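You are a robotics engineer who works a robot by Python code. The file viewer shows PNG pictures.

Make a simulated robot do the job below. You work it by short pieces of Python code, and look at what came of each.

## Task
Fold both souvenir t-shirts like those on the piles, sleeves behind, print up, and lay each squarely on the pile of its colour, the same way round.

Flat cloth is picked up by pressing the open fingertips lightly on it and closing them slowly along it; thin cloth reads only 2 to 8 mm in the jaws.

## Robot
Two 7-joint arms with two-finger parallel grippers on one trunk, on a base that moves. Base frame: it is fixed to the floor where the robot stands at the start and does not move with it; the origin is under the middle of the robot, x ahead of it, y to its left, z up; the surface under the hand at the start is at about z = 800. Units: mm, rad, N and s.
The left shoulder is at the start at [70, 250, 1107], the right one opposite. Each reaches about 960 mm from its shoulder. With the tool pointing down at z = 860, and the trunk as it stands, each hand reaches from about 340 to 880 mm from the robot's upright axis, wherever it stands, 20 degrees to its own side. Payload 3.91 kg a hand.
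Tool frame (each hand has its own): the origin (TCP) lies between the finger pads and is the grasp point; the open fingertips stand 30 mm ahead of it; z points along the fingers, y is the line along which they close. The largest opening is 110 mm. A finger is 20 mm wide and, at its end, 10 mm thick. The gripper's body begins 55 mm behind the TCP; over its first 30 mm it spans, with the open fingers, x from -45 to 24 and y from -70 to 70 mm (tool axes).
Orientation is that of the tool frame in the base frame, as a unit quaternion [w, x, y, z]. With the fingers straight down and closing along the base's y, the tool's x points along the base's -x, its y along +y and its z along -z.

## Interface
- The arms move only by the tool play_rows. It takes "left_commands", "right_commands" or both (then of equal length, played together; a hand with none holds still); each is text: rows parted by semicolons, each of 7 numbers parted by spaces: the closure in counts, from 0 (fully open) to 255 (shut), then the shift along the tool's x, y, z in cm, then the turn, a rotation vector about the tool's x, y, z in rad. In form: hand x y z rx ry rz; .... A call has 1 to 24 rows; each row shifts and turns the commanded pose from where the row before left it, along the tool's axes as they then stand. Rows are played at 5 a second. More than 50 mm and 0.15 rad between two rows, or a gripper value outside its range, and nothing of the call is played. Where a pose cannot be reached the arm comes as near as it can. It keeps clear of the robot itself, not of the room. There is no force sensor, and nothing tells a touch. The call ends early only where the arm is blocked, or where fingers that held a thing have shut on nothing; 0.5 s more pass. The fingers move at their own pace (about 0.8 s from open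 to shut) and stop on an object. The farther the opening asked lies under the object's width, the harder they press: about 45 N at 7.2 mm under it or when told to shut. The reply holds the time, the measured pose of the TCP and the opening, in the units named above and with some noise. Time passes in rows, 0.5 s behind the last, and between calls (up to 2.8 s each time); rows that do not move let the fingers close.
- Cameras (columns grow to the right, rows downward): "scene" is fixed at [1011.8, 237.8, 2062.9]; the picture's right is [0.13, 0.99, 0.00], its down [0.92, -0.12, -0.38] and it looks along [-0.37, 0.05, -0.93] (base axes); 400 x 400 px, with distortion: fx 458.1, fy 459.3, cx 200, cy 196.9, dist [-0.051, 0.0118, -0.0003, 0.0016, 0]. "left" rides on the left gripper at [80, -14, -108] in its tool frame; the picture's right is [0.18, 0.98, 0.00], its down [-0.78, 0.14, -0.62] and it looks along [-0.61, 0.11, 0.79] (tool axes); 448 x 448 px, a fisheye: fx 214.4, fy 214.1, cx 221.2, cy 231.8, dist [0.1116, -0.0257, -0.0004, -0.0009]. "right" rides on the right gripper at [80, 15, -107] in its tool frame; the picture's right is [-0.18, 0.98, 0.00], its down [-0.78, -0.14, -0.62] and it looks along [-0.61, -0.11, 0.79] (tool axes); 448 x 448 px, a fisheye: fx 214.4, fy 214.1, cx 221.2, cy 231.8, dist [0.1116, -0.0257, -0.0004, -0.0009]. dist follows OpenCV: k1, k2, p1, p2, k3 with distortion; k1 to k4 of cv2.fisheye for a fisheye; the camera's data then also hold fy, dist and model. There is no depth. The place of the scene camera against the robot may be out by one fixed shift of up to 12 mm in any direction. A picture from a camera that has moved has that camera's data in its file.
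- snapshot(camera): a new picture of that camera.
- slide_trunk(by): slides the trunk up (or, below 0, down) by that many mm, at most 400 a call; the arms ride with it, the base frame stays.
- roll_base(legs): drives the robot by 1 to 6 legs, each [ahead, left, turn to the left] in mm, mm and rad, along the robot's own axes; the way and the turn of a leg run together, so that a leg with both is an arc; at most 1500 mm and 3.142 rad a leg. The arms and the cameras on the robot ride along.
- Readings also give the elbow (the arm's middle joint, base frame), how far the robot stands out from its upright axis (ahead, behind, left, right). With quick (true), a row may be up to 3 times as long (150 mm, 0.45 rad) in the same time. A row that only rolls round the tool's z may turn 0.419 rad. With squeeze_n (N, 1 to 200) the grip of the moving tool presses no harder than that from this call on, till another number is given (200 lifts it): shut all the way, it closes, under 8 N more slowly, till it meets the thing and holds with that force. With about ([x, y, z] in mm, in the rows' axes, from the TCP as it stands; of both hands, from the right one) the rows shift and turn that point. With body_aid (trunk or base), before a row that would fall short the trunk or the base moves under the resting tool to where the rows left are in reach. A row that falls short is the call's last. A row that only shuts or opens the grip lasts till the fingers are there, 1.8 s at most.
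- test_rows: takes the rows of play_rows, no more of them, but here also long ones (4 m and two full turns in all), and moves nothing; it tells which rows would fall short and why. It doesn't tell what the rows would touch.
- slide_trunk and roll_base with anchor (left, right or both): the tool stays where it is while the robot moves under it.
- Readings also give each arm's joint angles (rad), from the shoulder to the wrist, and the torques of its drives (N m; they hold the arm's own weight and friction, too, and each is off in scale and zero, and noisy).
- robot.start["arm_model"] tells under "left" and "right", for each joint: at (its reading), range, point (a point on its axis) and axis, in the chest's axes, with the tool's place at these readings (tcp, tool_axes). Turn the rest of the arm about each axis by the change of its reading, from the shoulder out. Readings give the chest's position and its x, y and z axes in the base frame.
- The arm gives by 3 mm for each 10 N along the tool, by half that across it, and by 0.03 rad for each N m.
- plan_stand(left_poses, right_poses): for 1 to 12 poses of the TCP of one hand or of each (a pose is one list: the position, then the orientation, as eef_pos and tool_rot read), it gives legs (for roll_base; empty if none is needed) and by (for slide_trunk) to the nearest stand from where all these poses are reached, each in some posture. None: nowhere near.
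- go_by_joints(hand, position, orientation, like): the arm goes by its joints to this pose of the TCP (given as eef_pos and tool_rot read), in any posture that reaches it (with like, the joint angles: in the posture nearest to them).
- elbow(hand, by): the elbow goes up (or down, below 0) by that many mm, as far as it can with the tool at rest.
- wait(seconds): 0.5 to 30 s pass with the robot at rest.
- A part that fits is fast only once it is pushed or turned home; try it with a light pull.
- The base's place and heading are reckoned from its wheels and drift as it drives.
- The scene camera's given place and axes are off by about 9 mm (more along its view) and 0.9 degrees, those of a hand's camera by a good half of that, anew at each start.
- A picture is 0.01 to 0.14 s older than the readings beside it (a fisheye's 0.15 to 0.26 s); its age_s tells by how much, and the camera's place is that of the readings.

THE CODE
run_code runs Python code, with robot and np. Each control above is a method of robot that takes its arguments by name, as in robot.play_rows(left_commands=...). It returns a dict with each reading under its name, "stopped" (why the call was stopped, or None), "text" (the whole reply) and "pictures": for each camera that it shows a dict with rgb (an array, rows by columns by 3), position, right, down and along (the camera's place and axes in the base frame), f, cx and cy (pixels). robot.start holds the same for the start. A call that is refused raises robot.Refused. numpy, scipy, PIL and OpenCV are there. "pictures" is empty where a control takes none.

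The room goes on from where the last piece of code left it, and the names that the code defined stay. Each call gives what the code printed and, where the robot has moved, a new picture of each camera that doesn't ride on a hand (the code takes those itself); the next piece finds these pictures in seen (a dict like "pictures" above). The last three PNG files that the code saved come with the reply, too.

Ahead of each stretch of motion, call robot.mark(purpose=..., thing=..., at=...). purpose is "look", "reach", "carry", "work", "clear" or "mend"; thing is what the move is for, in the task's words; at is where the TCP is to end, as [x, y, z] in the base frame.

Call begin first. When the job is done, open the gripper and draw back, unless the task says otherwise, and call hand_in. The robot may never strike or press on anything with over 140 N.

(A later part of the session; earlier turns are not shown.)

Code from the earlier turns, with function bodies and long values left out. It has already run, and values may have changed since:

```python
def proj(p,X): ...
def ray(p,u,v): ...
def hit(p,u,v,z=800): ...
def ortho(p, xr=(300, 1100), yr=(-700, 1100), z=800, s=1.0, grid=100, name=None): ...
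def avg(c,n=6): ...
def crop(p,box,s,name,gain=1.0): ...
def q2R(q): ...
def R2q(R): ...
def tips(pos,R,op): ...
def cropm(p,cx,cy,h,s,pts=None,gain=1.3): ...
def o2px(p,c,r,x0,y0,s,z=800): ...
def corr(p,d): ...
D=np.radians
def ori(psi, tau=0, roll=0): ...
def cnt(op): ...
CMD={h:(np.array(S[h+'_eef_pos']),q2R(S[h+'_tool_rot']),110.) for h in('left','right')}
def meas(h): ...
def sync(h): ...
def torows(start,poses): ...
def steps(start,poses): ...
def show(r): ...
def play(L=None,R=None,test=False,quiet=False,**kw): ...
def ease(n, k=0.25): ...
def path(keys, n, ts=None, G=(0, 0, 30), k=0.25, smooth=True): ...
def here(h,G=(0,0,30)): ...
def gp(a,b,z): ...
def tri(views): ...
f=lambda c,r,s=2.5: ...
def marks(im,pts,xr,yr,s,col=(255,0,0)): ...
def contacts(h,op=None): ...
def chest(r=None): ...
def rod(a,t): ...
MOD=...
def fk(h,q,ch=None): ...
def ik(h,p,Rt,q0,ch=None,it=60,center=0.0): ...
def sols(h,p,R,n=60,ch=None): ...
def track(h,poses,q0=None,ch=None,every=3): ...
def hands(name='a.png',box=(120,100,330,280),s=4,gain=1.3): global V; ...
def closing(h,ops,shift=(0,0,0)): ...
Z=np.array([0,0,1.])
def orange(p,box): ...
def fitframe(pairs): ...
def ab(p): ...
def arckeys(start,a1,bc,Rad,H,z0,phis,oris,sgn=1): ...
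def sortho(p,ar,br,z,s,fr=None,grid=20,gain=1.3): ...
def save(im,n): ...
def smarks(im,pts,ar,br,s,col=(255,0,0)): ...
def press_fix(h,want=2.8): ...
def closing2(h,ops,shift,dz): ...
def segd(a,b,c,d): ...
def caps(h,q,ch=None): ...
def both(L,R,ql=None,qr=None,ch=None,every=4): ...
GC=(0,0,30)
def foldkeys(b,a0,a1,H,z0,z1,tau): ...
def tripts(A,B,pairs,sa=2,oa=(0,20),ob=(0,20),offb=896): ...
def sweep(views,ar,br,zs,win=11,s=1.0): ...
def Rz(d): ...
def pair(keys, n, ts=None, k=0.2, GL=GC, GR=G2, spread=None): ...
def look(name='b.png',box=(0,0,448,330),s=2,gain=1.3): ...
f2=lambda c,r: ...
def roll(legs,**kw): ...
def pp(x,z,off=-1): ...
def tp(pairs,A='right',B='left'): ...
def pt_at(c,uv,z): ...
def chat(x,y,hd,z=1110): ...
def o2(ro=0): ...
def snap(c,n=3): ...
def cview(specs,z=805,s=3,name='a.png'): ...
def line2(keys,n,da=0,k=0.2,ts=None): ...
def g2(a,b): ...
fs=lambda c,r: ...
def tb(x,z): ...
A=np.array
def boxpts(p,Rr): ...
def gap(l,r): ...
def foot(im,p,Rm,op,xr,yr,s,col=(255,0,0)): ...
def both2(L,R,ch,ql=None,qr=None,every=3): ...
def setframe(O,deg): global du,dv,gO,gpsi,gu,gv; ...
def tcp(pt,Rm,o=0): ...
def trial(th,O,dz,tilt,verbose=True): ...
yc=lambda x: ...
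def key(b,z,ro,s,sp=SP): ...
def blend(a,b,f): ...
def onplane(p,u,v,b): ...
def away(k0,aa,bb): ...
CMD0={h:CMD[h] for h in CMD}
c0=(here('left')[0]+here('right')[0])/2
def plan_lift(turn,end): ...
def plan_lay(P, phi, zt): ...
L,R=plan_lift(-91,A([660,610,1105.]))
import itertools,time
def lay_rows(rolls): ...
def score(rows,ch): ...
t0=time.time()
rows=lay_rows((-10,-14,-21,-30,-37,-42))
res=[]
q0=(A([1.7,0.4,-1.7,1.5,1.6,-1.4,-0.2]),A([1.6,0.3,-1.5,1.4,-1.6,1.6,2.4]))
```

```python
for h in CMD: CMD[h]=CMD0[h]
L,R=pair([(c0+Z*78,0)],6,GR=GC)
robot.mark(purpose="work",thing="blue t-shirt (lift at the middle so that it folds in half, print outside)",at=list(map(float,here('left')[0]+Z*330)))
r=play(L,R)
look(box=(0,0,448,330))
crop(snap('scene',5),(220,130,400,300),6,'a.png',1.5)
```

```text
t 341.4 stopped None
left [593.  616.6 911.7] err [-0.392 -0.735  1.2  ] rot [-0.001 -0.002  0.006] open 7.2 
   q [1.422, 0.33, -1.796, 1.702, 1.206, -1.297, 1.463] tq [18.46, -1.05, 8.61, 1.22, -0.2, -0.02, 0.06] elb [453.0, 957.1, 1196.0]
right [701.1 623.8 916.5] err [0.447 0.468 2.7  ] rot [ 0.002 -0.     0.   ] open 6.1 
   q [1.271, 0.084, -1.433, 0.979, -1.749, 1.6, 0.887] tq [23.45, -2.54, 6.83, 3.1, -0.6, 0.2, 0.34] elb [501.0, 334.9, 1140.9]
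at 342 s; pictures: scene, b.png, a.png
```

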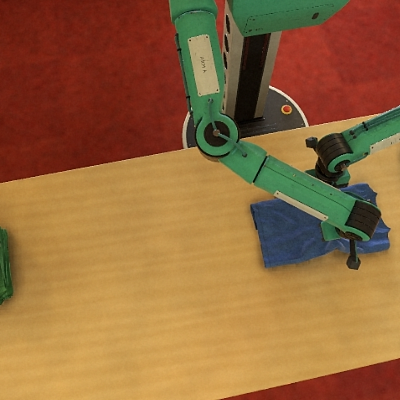

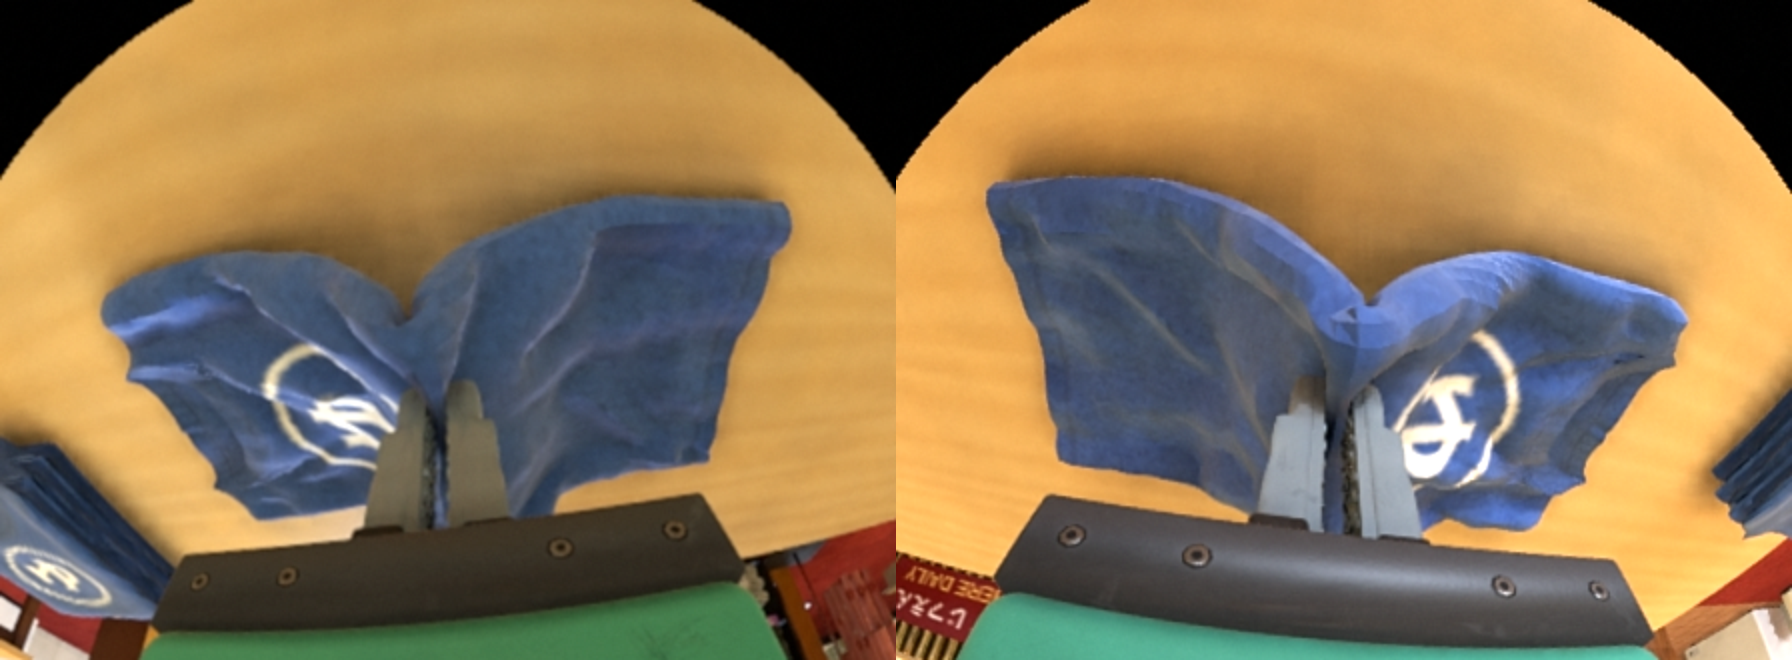

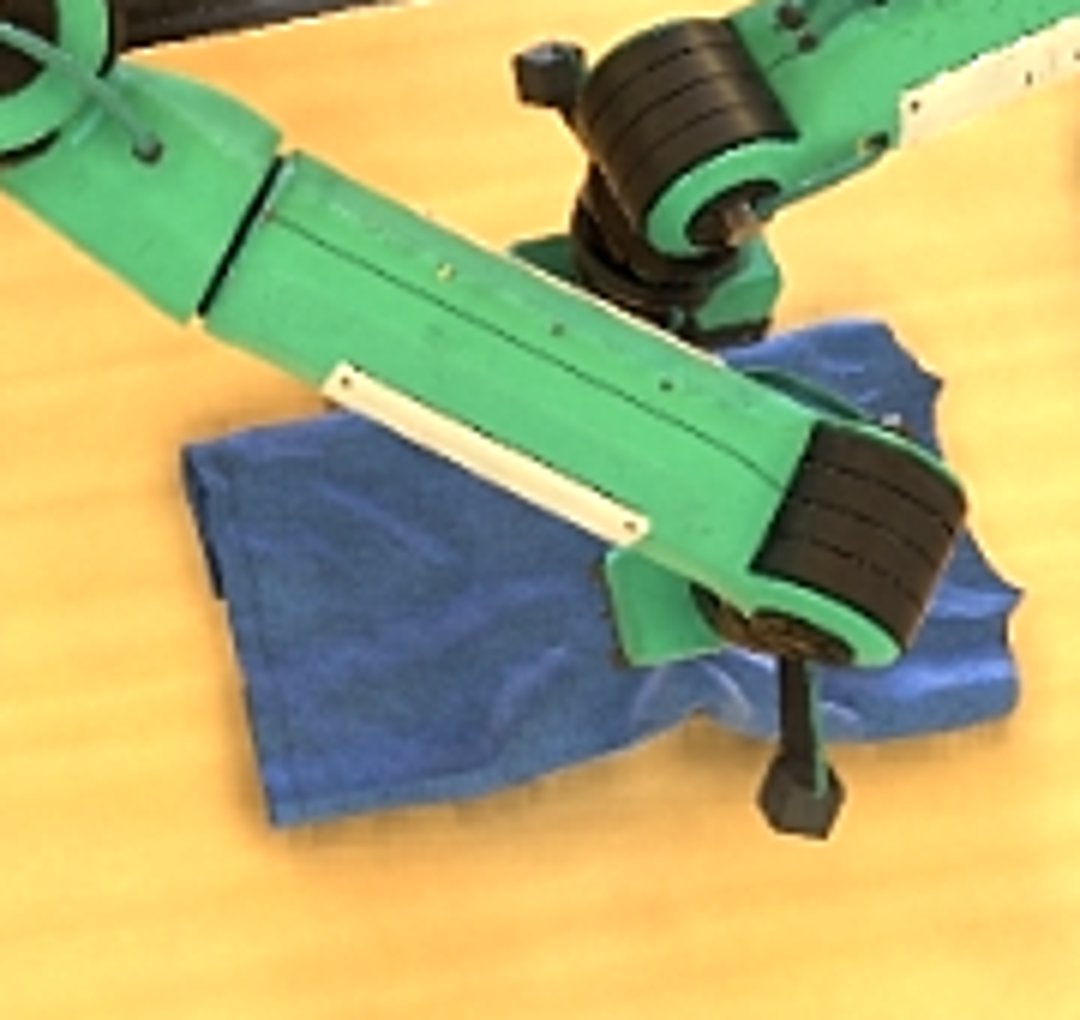

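```python
w,e=score(rows,(A([-65,1218,1256]),Rz(-14))); print(w,e)
c1=(here('left')[0]+here('right')[0])/2
hv=here('left')[0]-here('right')[0]; ax_now=np.degrees(np.arctan2(hv[1],hv[0]))-90; print('axis now',ax_now)
turn=(3+14+3.84)-(ax_now%360); print(turn)
end=A([812,636,1108.])
L,R=pair([(c0+A([0,0,170]),0,0),(c0+A([3,0,258]),0.04*turn,0),(A([715,627,1102.]),0.45*turn,-4),(end,turn,-10)],26,GR=GC,ts=[0,0.18,0.38,0.66,1])
print(steps(CMD['left'],L),steps(CMD['right'],R)); both2(L,R,(A([37.2,565.1,1256]),Rz(4.1)),every=5)
play(L,R,test=True)
```

```text
0.17568033819080364 7.818008224083848e-13
axis now -266.8859465938542
-72.27405340614578
[22.833  0.104] [22.835  0.104]
0 [ 1.41  0.34 -1.77  1.7   1.21 -1.31  1.44] [ 1.29  0.08 -1.48  0.96 -1.7   1.58  0.88] [0.0, 0.0] 38 ('wrist', 'fore') [ 454.  959. 1192.] [ 507.  336. 1149.]
5 [ 1.5   0.37 -1.66  1.77  1.32 -1.44  1.43] [ 1.49  0.11 -1.6   1.04 -1.48  1.6   0.94] [0.0, 0.0] 43 ('wrist', 'fore') [ 456.  968. 1232.] [ 521.  324. 1224.]
10 [ 1.67  0.38 -1.63  1.77  1.5  -1.49  1.32] [ 1.67  0.12 -1.68  1.04 -1.29  1.64  1.  ] [0.0, 0.0] 47 ('wrist', 'body') [ 452.  974. 1297.] [ 520.  320. 1295.]
15 [ 1.73  0.39 -1.63  1.6   1.56 -1.47  0.69] [ 1.72  0.13 -1.7   0.9  -1.2   1.57  1.28] [0.0, 0.0] 47 ('wrist', 'body') [ 448.  978. 1316.] [ 518.  315. 1313.]
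20 [ 1.7   0.36 -1.61  1.35  1.55 -1.43  0.03] [ 1.71  0.14 -1.69  0.83 -1.24  1.46  1.63] [0.0, 0.0] 47 ('wrist', 'body') [ 454.  966. 1305.] [ 518.  309. 1311.]
25 [ 1.65  0.3  -1.55  1.13  1.54 -1.41 -0.44] [ 1.7   0.14 -1.67  0.79 -1.32  1.39  1.89] [0.0, 0.0] 47 ('wrist', 'body') [ 464.  943. 1291.] [ 519.  312. 1307.]
{'left': array([22.833,  0.104]), 'right': array([22.835,  0.104])} 26
every row is in reach
at 342 s; pictures: scene
```

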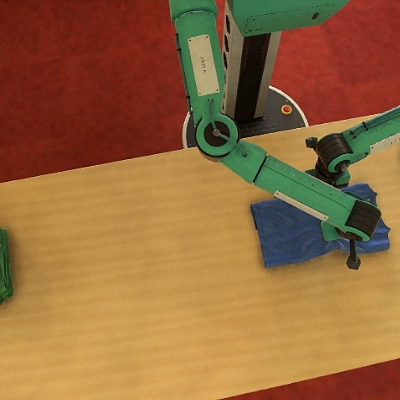

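```python
L,R=pair([(c0+A([0,0,170]),0,0),(c0+A([3,0,258]),0.04*turn,0),(A([715,627,1102.]),0.45*turn,-4),(end,turn,-10)],24,GR=GC,ts=[0,0.18,0.38,0.66,1])
r=play(L,R)
look(box=(0,0,448,400))
crop(snap('scene',5),(240,170,400,340),6,'a.png',1.5)
```

```text
t 347.5 stopped None
left [ 787.5  684.7 1136.8] err [-0.501  0.378  1.371] rot [-0.002 -0.004  0.004] open 7.2 
   q [1.682, 0.304, -1.578, 1.148, 1.562, -1.398, -0.415] tq [22.78, 0.44, 8.09, -0.8, -0.07, 0.14, 0.01] elb [460.0, 947.0, 1298.2]
right [ 825.1  583.2 1140.7] err [-1.326 -0.801  1.937] rot [ 0.004 -0.003 -0.005] open 4.9 
   q [1.574, 0.152, -1.312, 0.841, -1.646, 1.532, 1.925] tq [25.8, 1.21, 7.5, 1.62, -0.32, 0.04, 0.36] elb [518.0, 308.0, 1262.0]
at 348 s; pictures: scene, b.png, a.png
```

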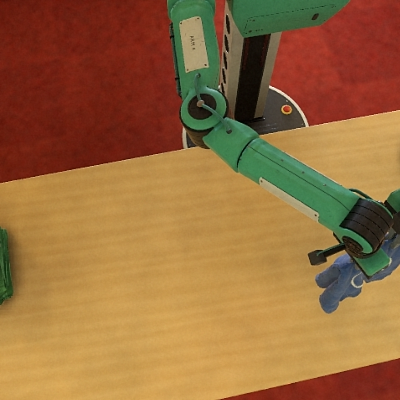

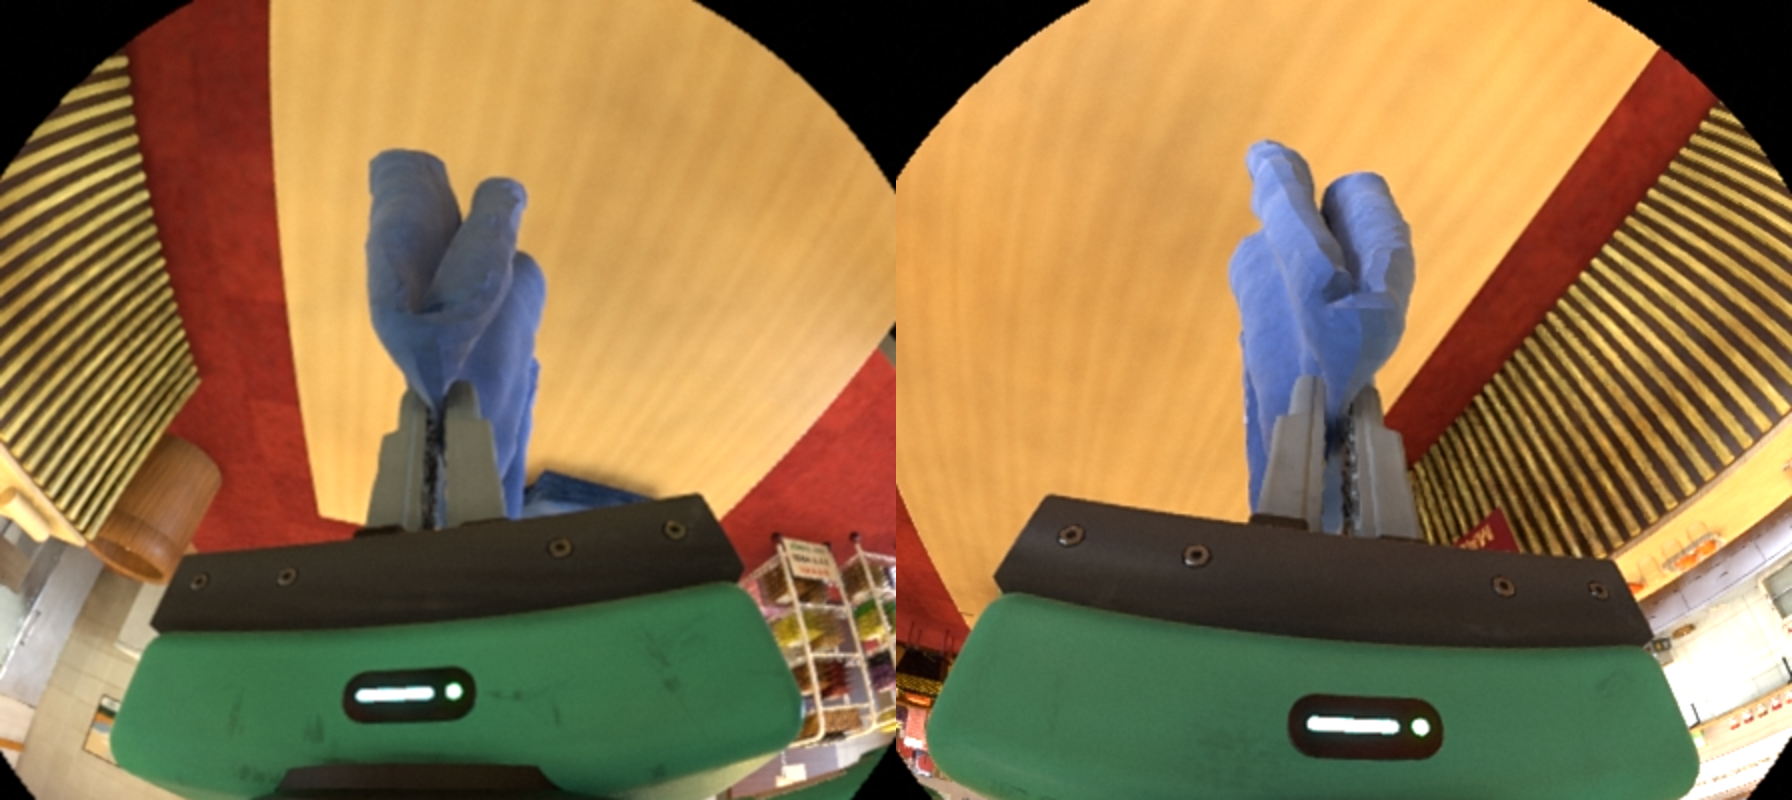

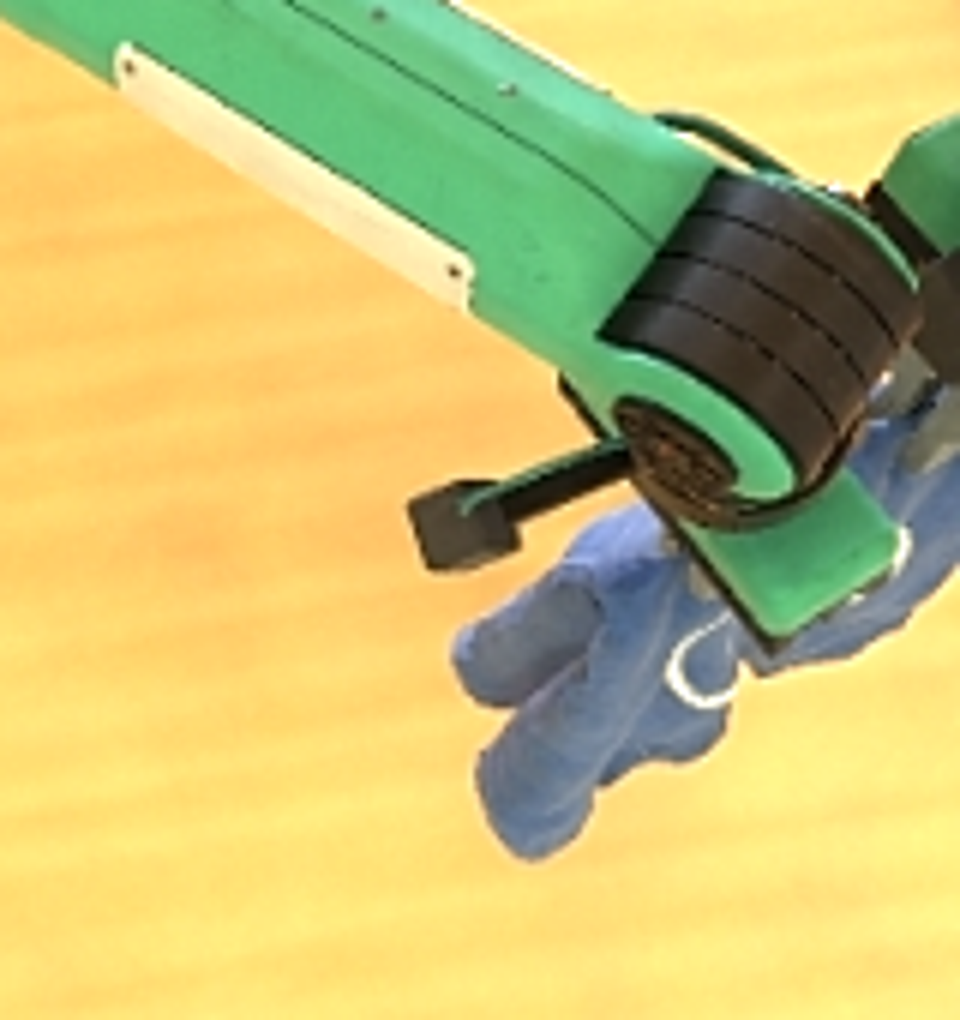

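```python
sc=snap('scene',6)
cl=here('left')[0]; cr=here('right')[0]; cm=(cl+cr)/2
ev=(cl-cr)*[1,1,0]; ev/=np.linalg.norm(ev); eu=A([ev[1],-ev[0],0])
loc=lambda X:A([(X-cm)@eu,(X-cm)@ev,X[2]-cm[2]]).round()
print(cm,eu,ev)
S=lambda x,y:A([240+x/6-.5,170+y/6-.5])
for n,a,b in (('R shoulder corner',S(520,852),f2(405,152)),('R hem corner',S(470,690),f2(500,180))):
    X,e=tri([(sc,a),(V['right'],b)]); print(n,loc(X),np.round(e,1))
for n,c,px in (('R shoulder','right',(405,152)),('R hem','right',(500,180)),('L shoulder','left',(1355-896,174)),('L hem','left',(1268-896,142))):
    print(n,[loc(hit(V[c],*f2(*px),cm[2]-d)) for d in(170,195,215)])
crop(V['right'],(160,60,300,270),5,'c.png',1.4)
```

```text
[ 812.  636. 1108.] [0.935 0.356 0.   ] [-0.356  0.935 -0.   ]
R shoulder corner [  52. -102. -207.] [2.7 4.5]
R hem corner [ -13.  -73. -225.] [0.8 1.4]
R shoulder [array([  38., -113., -170.]), array([  45., -109., -195.]), array([  50., -107., -215.])]
R hem [array([ -18.,  -87., -170.]), array([ -16.,  -82., -195.]), array([ -15.,  -77., -215.])]
L shoulder [array([  28.,   95., -170.]), array([  33.,   90., -195.]), array([  38.,   87., -215.])]
L hem [array([ -27.,  106., -170.]), array([ -26.,  102., -195.]), array([ -26.,   99., -215.])]
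at 348 s; pictures: c.png
```

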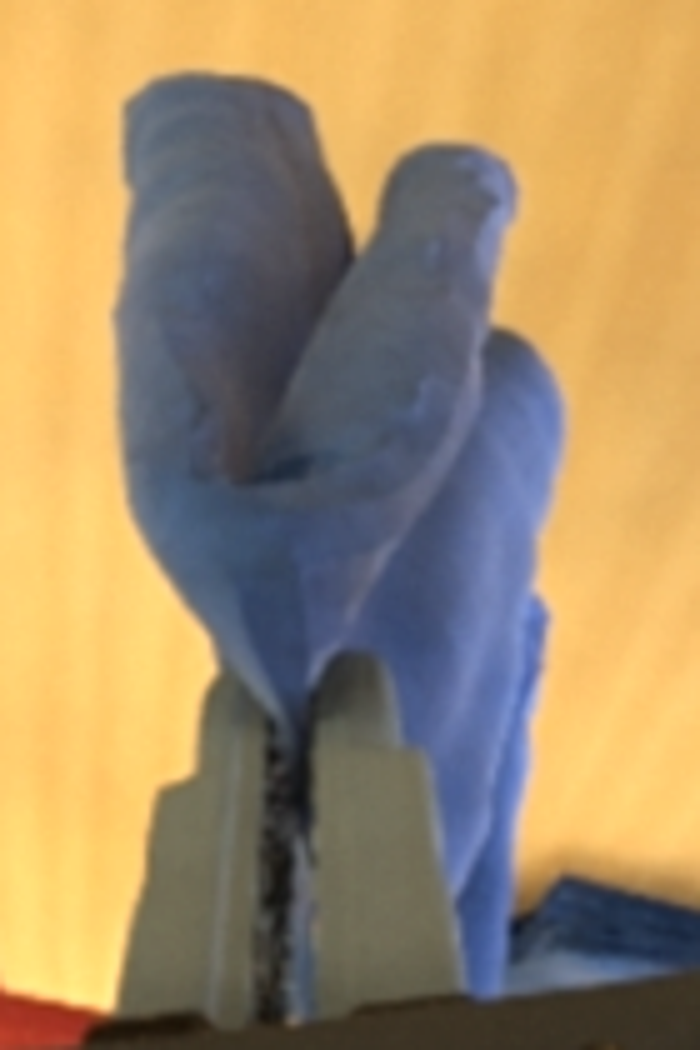

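```python
robot.mark(purpose="carry",thing="folded blue t-shirt to the blue pile",at=[440.,1080.,905.])
r=roll([[-160,644,float(D(-17.84))]])
look(box=(0,0,448,448))
```

```text
time_s: 351.7
left_eef_pos: [680.8, 1105.4, 1137.0]
left_tool_rot: [0.127, 0.679, 0.723, 0.002]
left_opening: 7.2
left_joint angles: [1.682, 0.302, -1.578, 1.147, 1.562, -1.398, -0.415]
left_joint torques: [23.18, -2.04, 8.17, -0.73, -0.07, 0.17, 0.05]
left_elbow: [449.0, 1454.1, 1297.9]
right_eef_pos: [685.5, 997.4, 1140.9]
right_tool_rot: [-0.123, 0.731, -0.672, -0.002]
right_opening: 4.9
right_joint angles: [1.574, 0.152, -1.312, 0.838, -1.646, 1.532, 1.923]
right_joint torques: [26.56, 2.05, 6.25, 2.55, -0.44, 0.07, 0.39]
right_elbow: [309.0, 827.9, 1260.9]
trunk travel left (down, up): [-690.0, 250.0]
robot x, y, heading: [-77.7, 1223.3, -0.241]
stands out: [850.0, 290.0, 420.0, 370.0]
chest position: [-70.1, 1223.0, 1254.6]
chest axes: [[0.9713, -0.2378, -0.0048], [0.2377, 0.9713, -0.0022], [0.0052, 0.001, 1.0]]
at 355 s; pictures: scene, b.png
```

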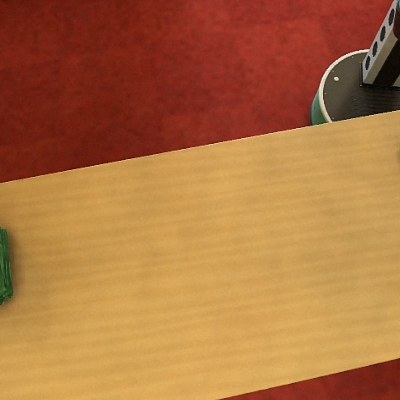

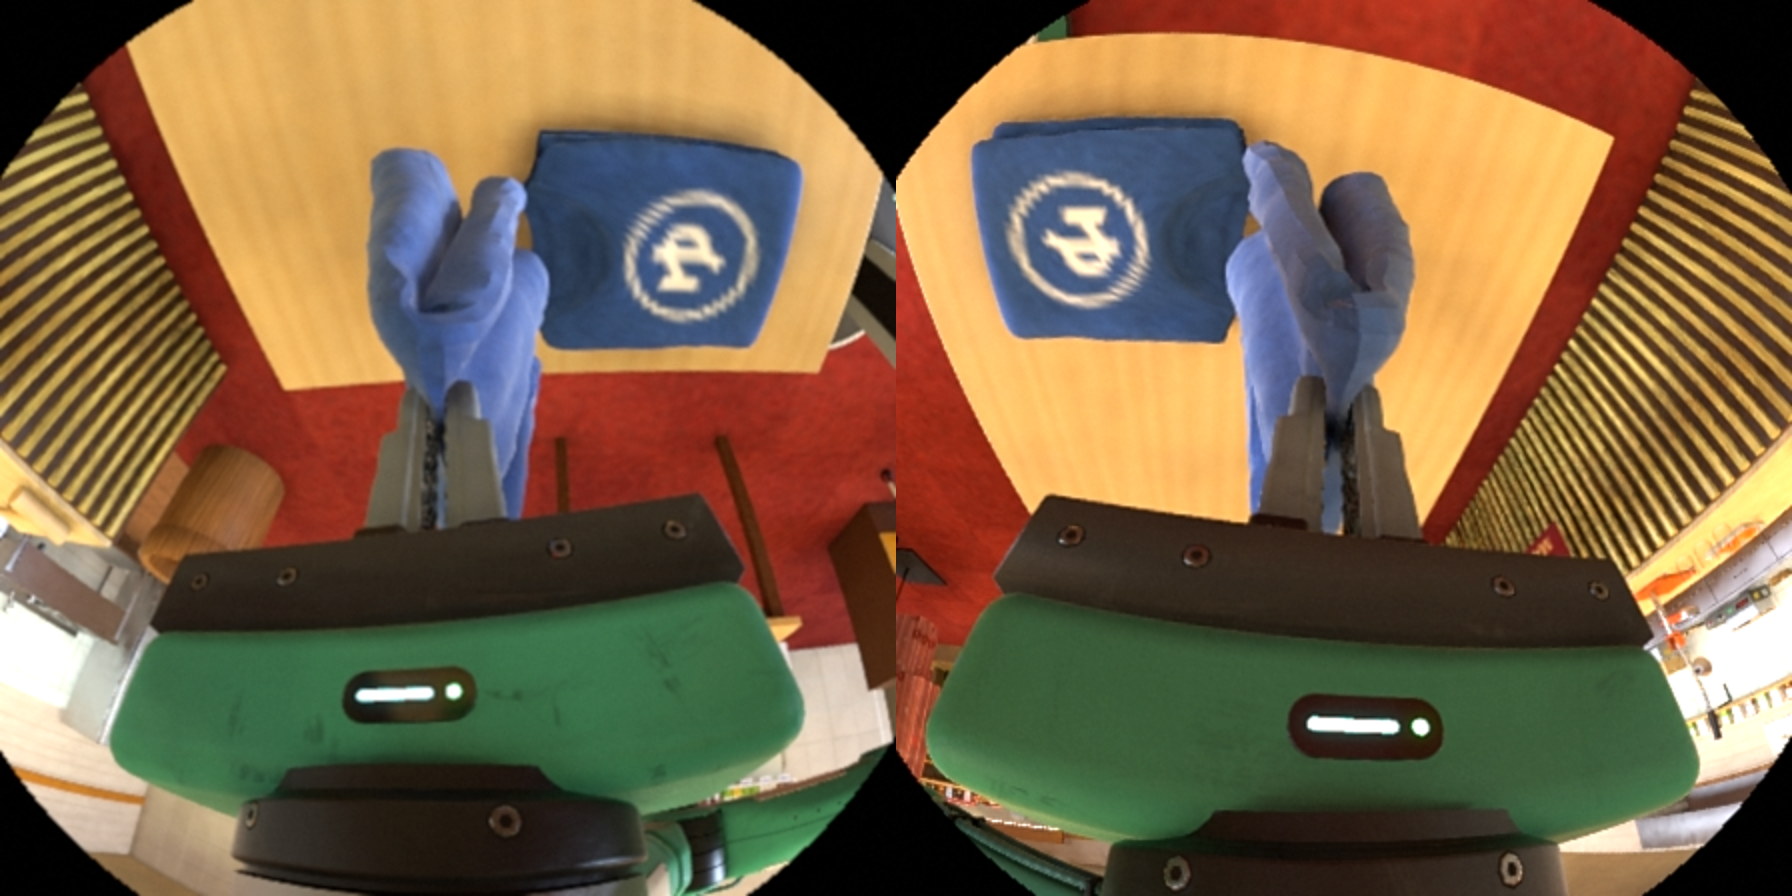

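```python
ims=[np.clip(ortho(V[c],(380,780),(900,1200),858,s=2.6,grid=20)*1.4,0,255).astype(np.uint8) for c in('right','left')]
save(np.hstack(ims),'a.png')
tp({'glyph stem end':((722,266),(1044,238)),'glyph bar L':((661,287),(1101,211)),'glyph bar R':((696,283),(1066,211)),'glyph tail':((655,252),(1115,250))})
print(here('left')[0],here('right')[0])
```

```text
glyph stem end [ 482.8 1046.8  857. ] [0.1 0.1]
glyph bar L [ 535.  1072.4  856.6] [0.4 0.5]
glyph bar R [ 501.2 1068.7  850.1] [0.2 0.3]
glyph tail [ 546.3 1039.   857. ] [0.5 0.5]
[ 686.391 1100.312 1107.968] [ 690.366 1002.87  1111.807]
at 355 s; pictures: a.png
```

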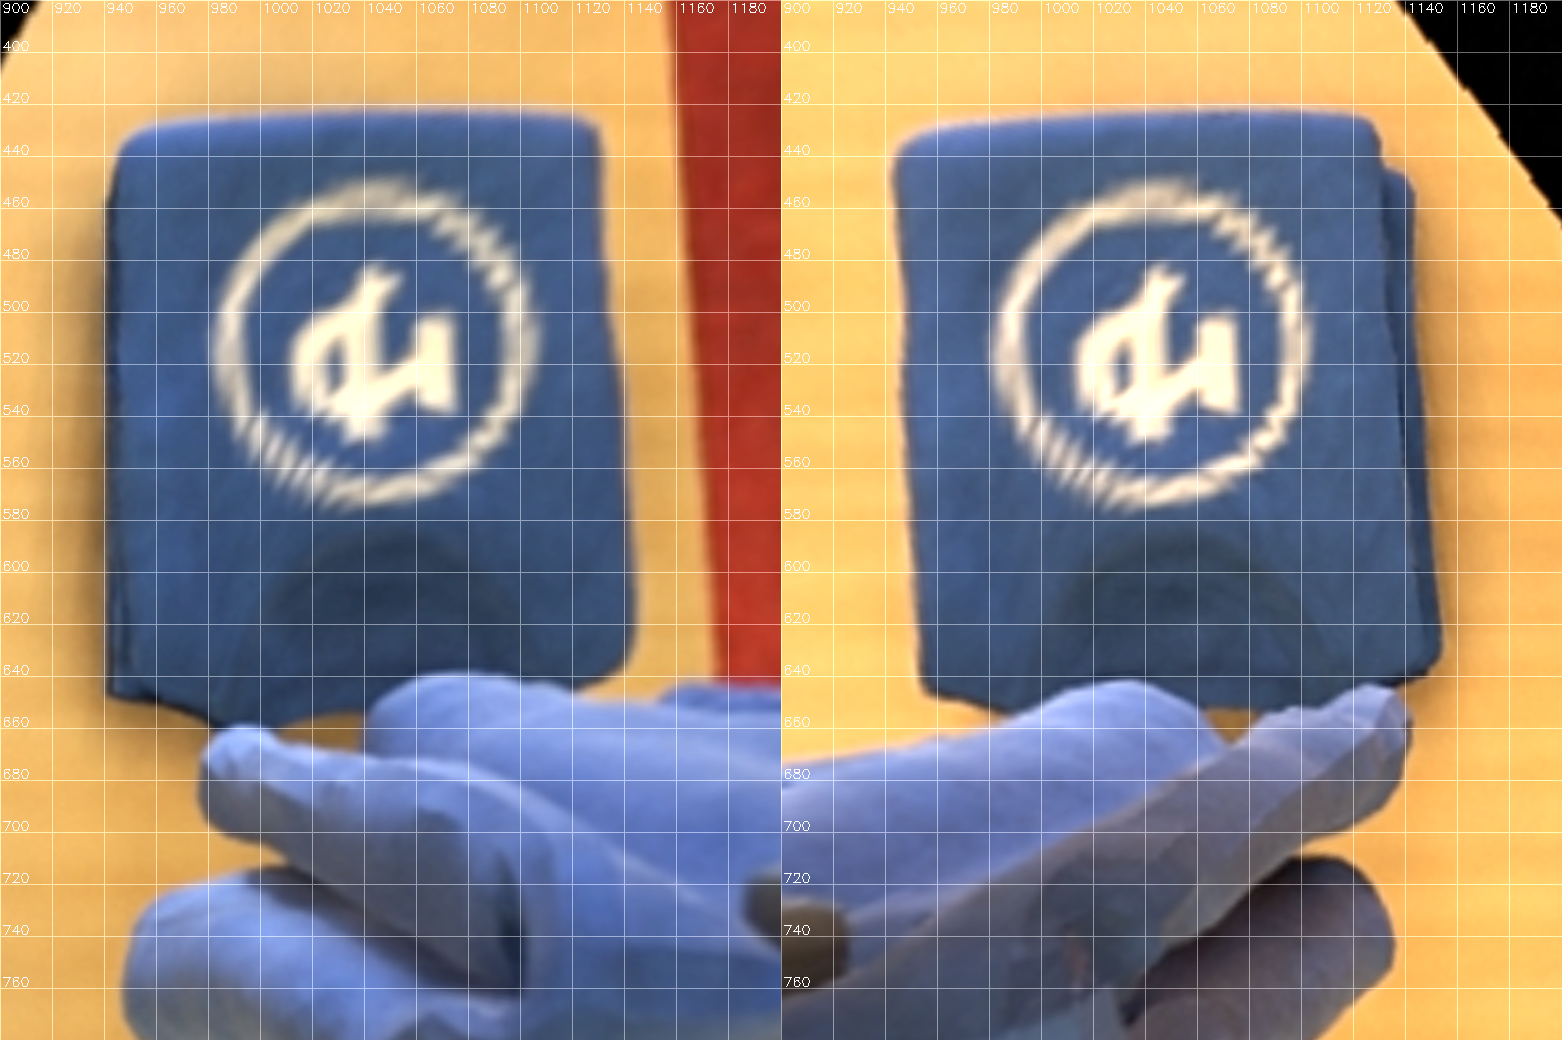

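```python
P=A([424,1037,857.]); ph=3.4; pe=A([np.cos(D(ph)),np.sin(D(ph)),0]); pn=A([-pe[1],pe[0],0])
pp=lambda s,h,t=0:P+pe*s+Z*h+pn*t
ks=[(pp(262,228),0.3,0),(pp(240,200),0.8,-2),(pp(175,152),1,-9),(pp(110,101),1,-18),(pp(58,57),1,-26),(pp(22,26),1,-31)]
L,R=pair(ks,24,GR=GC)
chP=(A([-70.1,1223,1254.6]),Rz(-13.76))
both2(L,R,chP,every=4)
print(L[-1][1].round(2),R[-1][1].round(2),boxpts(*L[-1][:2])[:,2].min(),boxpts(*R[-1][:2])[:,2].min())
play(L,R,test=True)
```

```text
0 [ 1.66  0.3  -1.57  1.14  1.55 -1.39 -0.43] [ 1.58  0.14 -1.35  0.81 -1.62  1.51  1.91] [0.0, 0.0] 48 ('wrist', 'body') [ 452. 1453. 1292.] [ 313.  832. 1262.]
4 [ 1.59  0.34 -1.57  1.27  1.45 -1.34 -0.31] [ 1.55  0.24 -1.47  1.   -1.57  1.38  1.99] [0.0, 0.0] 48 ('wrist', 'body') [ 453. 1469. 1265.] [ 298.  795. 1249.]
8 [ 1.54  0.4  -1.61  1.53  1.26 -1.31 -0.08] [ 1.51  0.42 -1.54  1.37 -1.66  1.22  2.17] [0.0, 0.0] 48 ('wrist', 'body') [ 451. 1490. 1243.] [ 261.  732. 1232.]
12 [ 1.47  0.41 -1.66  1.73  1.02 -1.32  0.16] [ 1.42  0.57 -1.55  1.66 -1.88  1.1   2.34] [0.0, 0.0] 48 ('wrist', 'body') [ 449. 1495. 1218.] [ 221.  688. 1202.]
16 [ 1.38  0.37 -1.72  1.88  0.75 -1.41  0.36] [ 1.21  0.69 -1.47  1.88 -2.2   1.06  2.46] [0.0, 0.0] 48 ('wrist', 'body') [ 446. 1483. 1183.] [ 172.  659. 1145.]
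20 [ 1.27  0.31 -1.8   1.95  0.49 -1.54  0.5 ] [ 0.88  0.76 -1.28  2.03 -2.52  1.05  2.46] [0.0, 0.0] 48 ('wrist', 'body') [ 436. 1462. 1138.] [ 105.  652. 1067.]
23 [ 1.21  0.29 -1.81  1.96  0.4  -1.59  0.52] [ 0.67  0.75 -1.1   2.07 -2.62  1.06  2.37] [0.0, 0.0] 48 ('wrist', 'body') [ 428. 1455. 1115.] [  66.  664. 1022.]
[[ 0.01  0.75  0.66]
 [ 0.99  0.1  -0.13]
 [-0.16  0.66 -0.74]] [[ 0.21 -0.75  0.63]
 [-0.97 -0.09  0.22]
 [-0.11 -0.66 -0.75]] 900.3684226550305 906.1776004378838
{'left': array([18.618,  0.034]), 'right': array([18.278,  0.034])} 24
every row is in reach
at 357 s; pictures: scene
```

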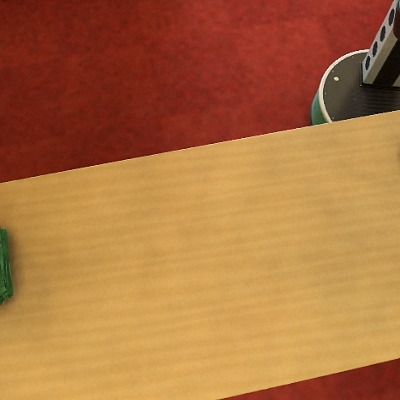

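```python
L,R=pair(ks[:3]+[(pp(125,113),1,-16)],16,GR=GC)
r=play(L,R)
look(box=(0,0,448,400))
ims=[np.clip(ortho(V[c],(380,780),(900,1200),875,s=2.6,grid=20)*1.4,0,255).astype(np.uint8) for c in('right','left')]
save(np.hstack(ims),'a.png')
```

```text
t 361.6 stopped None
left [ 532.3 1095.4  993.9] err [-0.137 -2.123 -0.6  ] rot [ 0.002  0.002 -0.001] open 7.2 
   q [1.557, 0.386, -1.792, 1.784, 1.002, -1.264, 0.274] tq [19.55, 0.09, 8.65, 0.1, -0.58, 0.01, 0.02] elb [449.0, 1486.0, 1246.0]
right [539.5 987.3 998.5] err [ 0.393 -2.33   0.005] rot [0.003 0.001 0.006] open 4.9 
   q [1.274, 0.599, -1.396, 1.73, -2.012, 1.169, 2.328] tq [19.99, 2.04, 9.65, 3.08, -0.66, -0.3, 0.25] elb [200.9, 681.0, 1159.1]
at 363 s; pictures: scene, b.png, a.png
```

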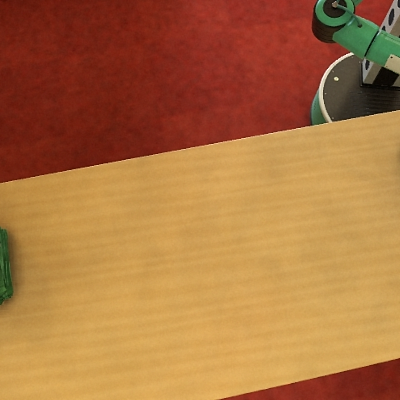

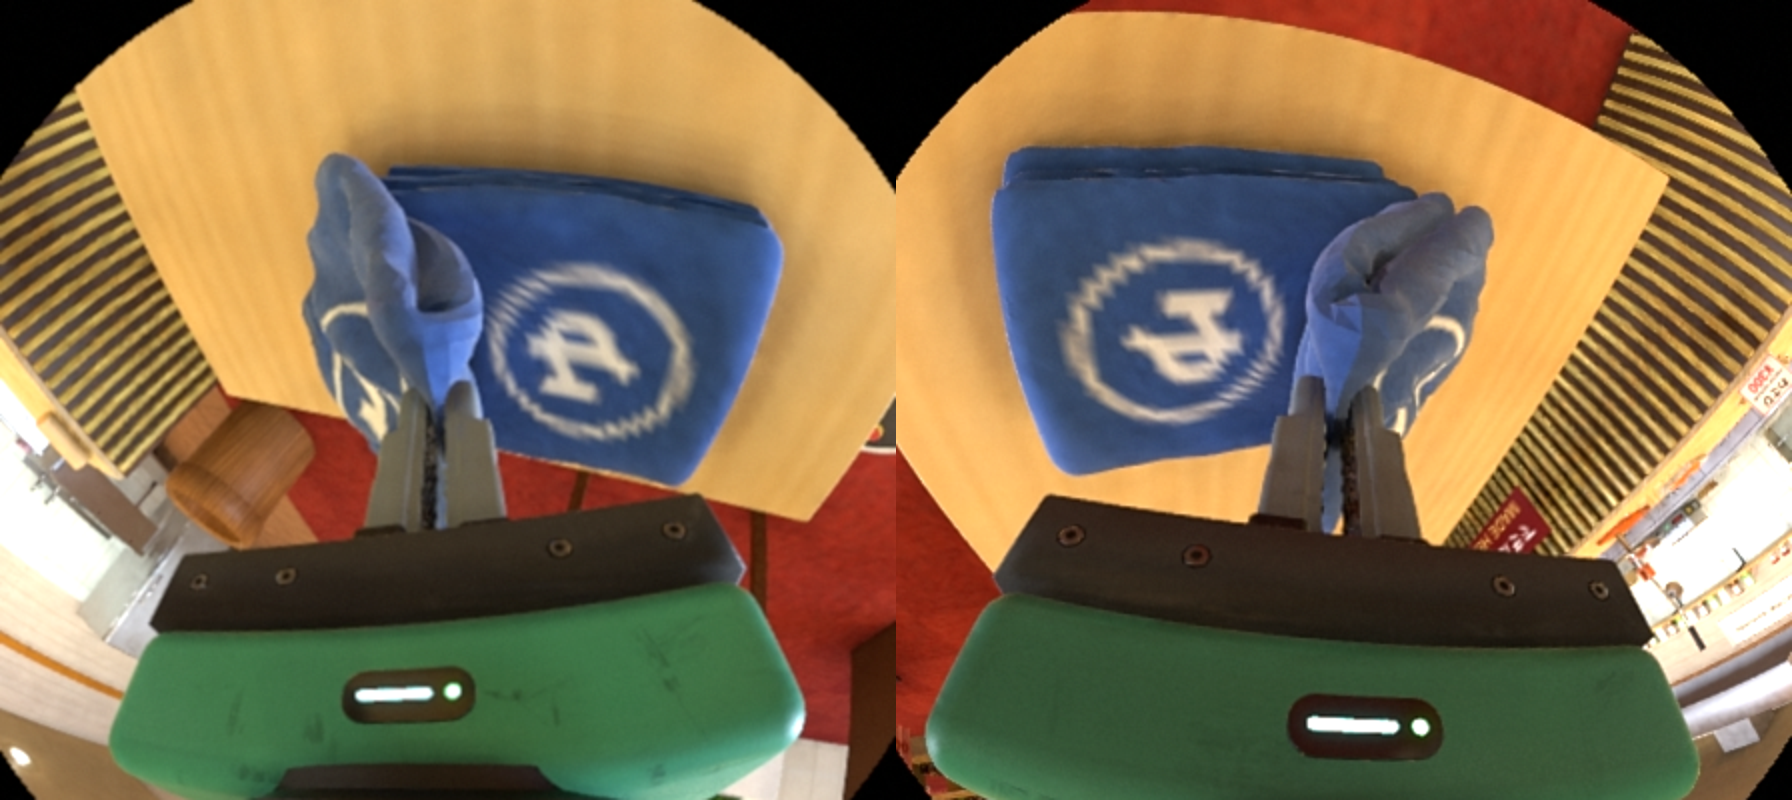

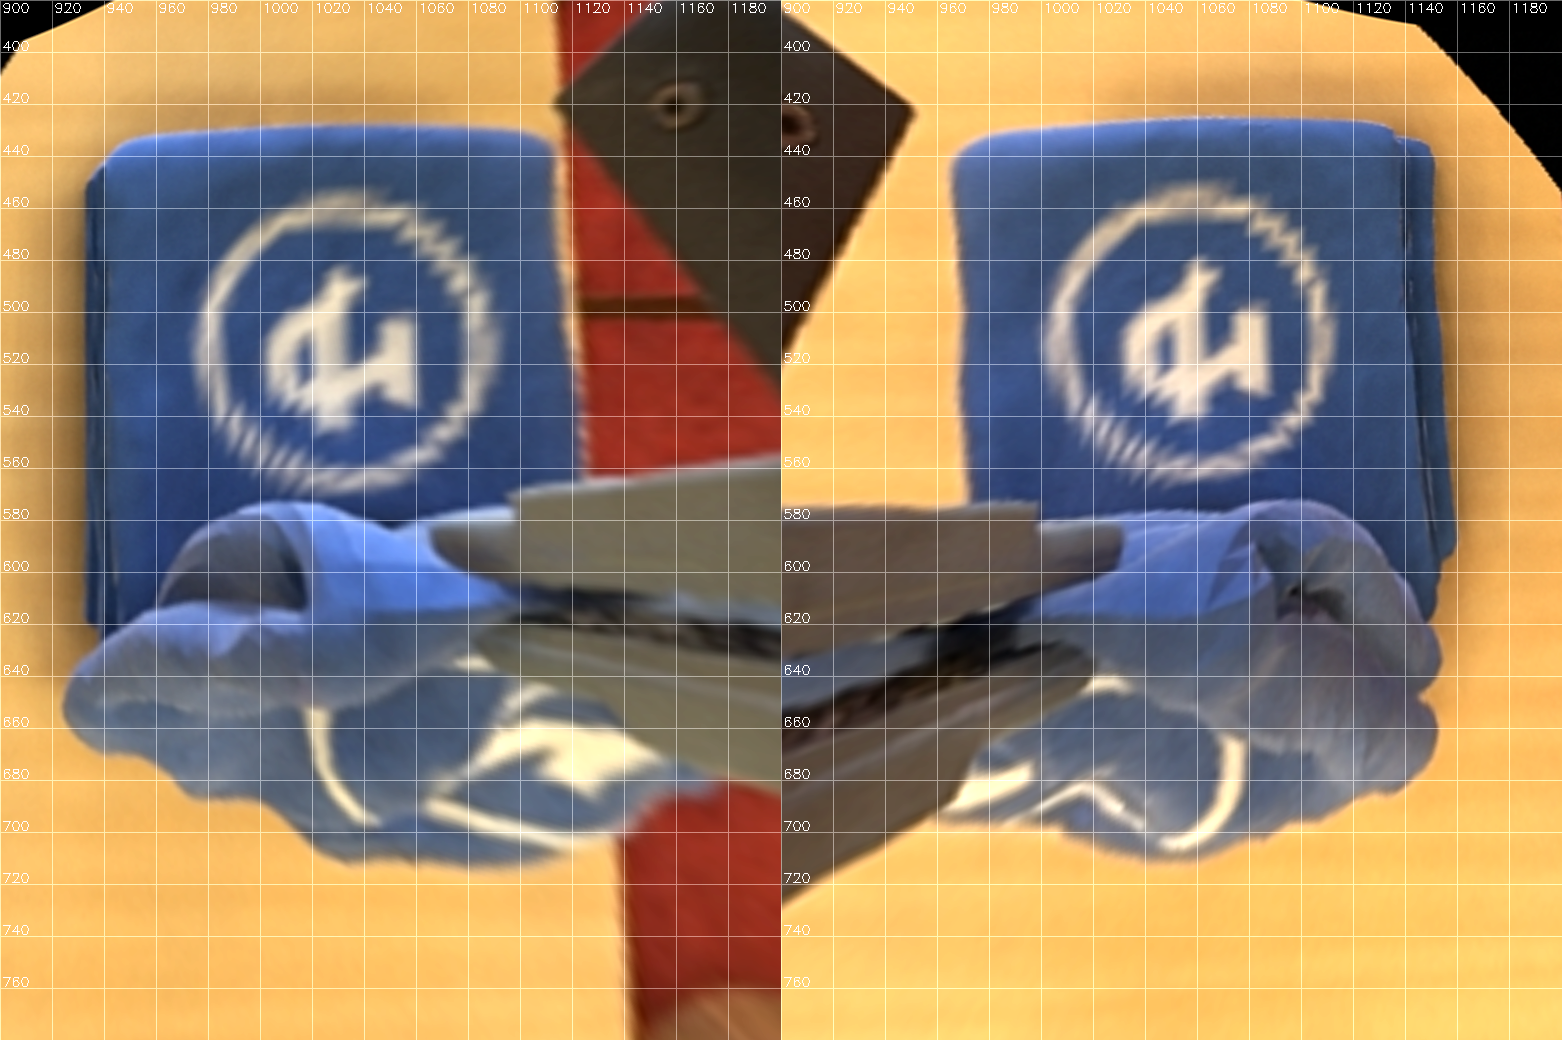

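```python
L,R=pair([(pp(90,85),0,-5),(pp(52,55),0,-11),(pp(22,28),0,-15)],11,GR=GC)
r=play(L,R)
look(box=(0,0,448,400))
ims=[np.clip(ortho(V[c],(380,780),(900,1200),880,s=2.6,grid=20)*1.4,0,255).astype(np.uint8) for c in('right','left')]
save(np.hstack(ims),'a.png')
```

```text
t 365.5 stopped None
left [ 422.7 1088.2  905. ] err [-0.504 -2.67  -0.174] rot [0.003 0.002 0.004] open 7.2 
   q [1.391, 0.229, -1.984, 1.962, 0.517, -1.524, 0.698] tq [16.79, -1.81, 7.74, 2.48, -0.76, -0.29, 0.08] elb [442.9, 1426.9, 1177.0]
right [429.9 981.  909.6] err [-0.029 -1.984  0.324] rot [ 0.001 -0.003  0.003] open 4.9 
   q [0.981, 0.813, -1.464, 2.077, -2.634, 0.948, 2.621] tq [13.59, 5.11, 7.91, 6.28, -0.92, -0.15, 0.19] elb [101.0, 634.7, 1095.8]
at 366 s; pictures: scene, b.png, a.png
```

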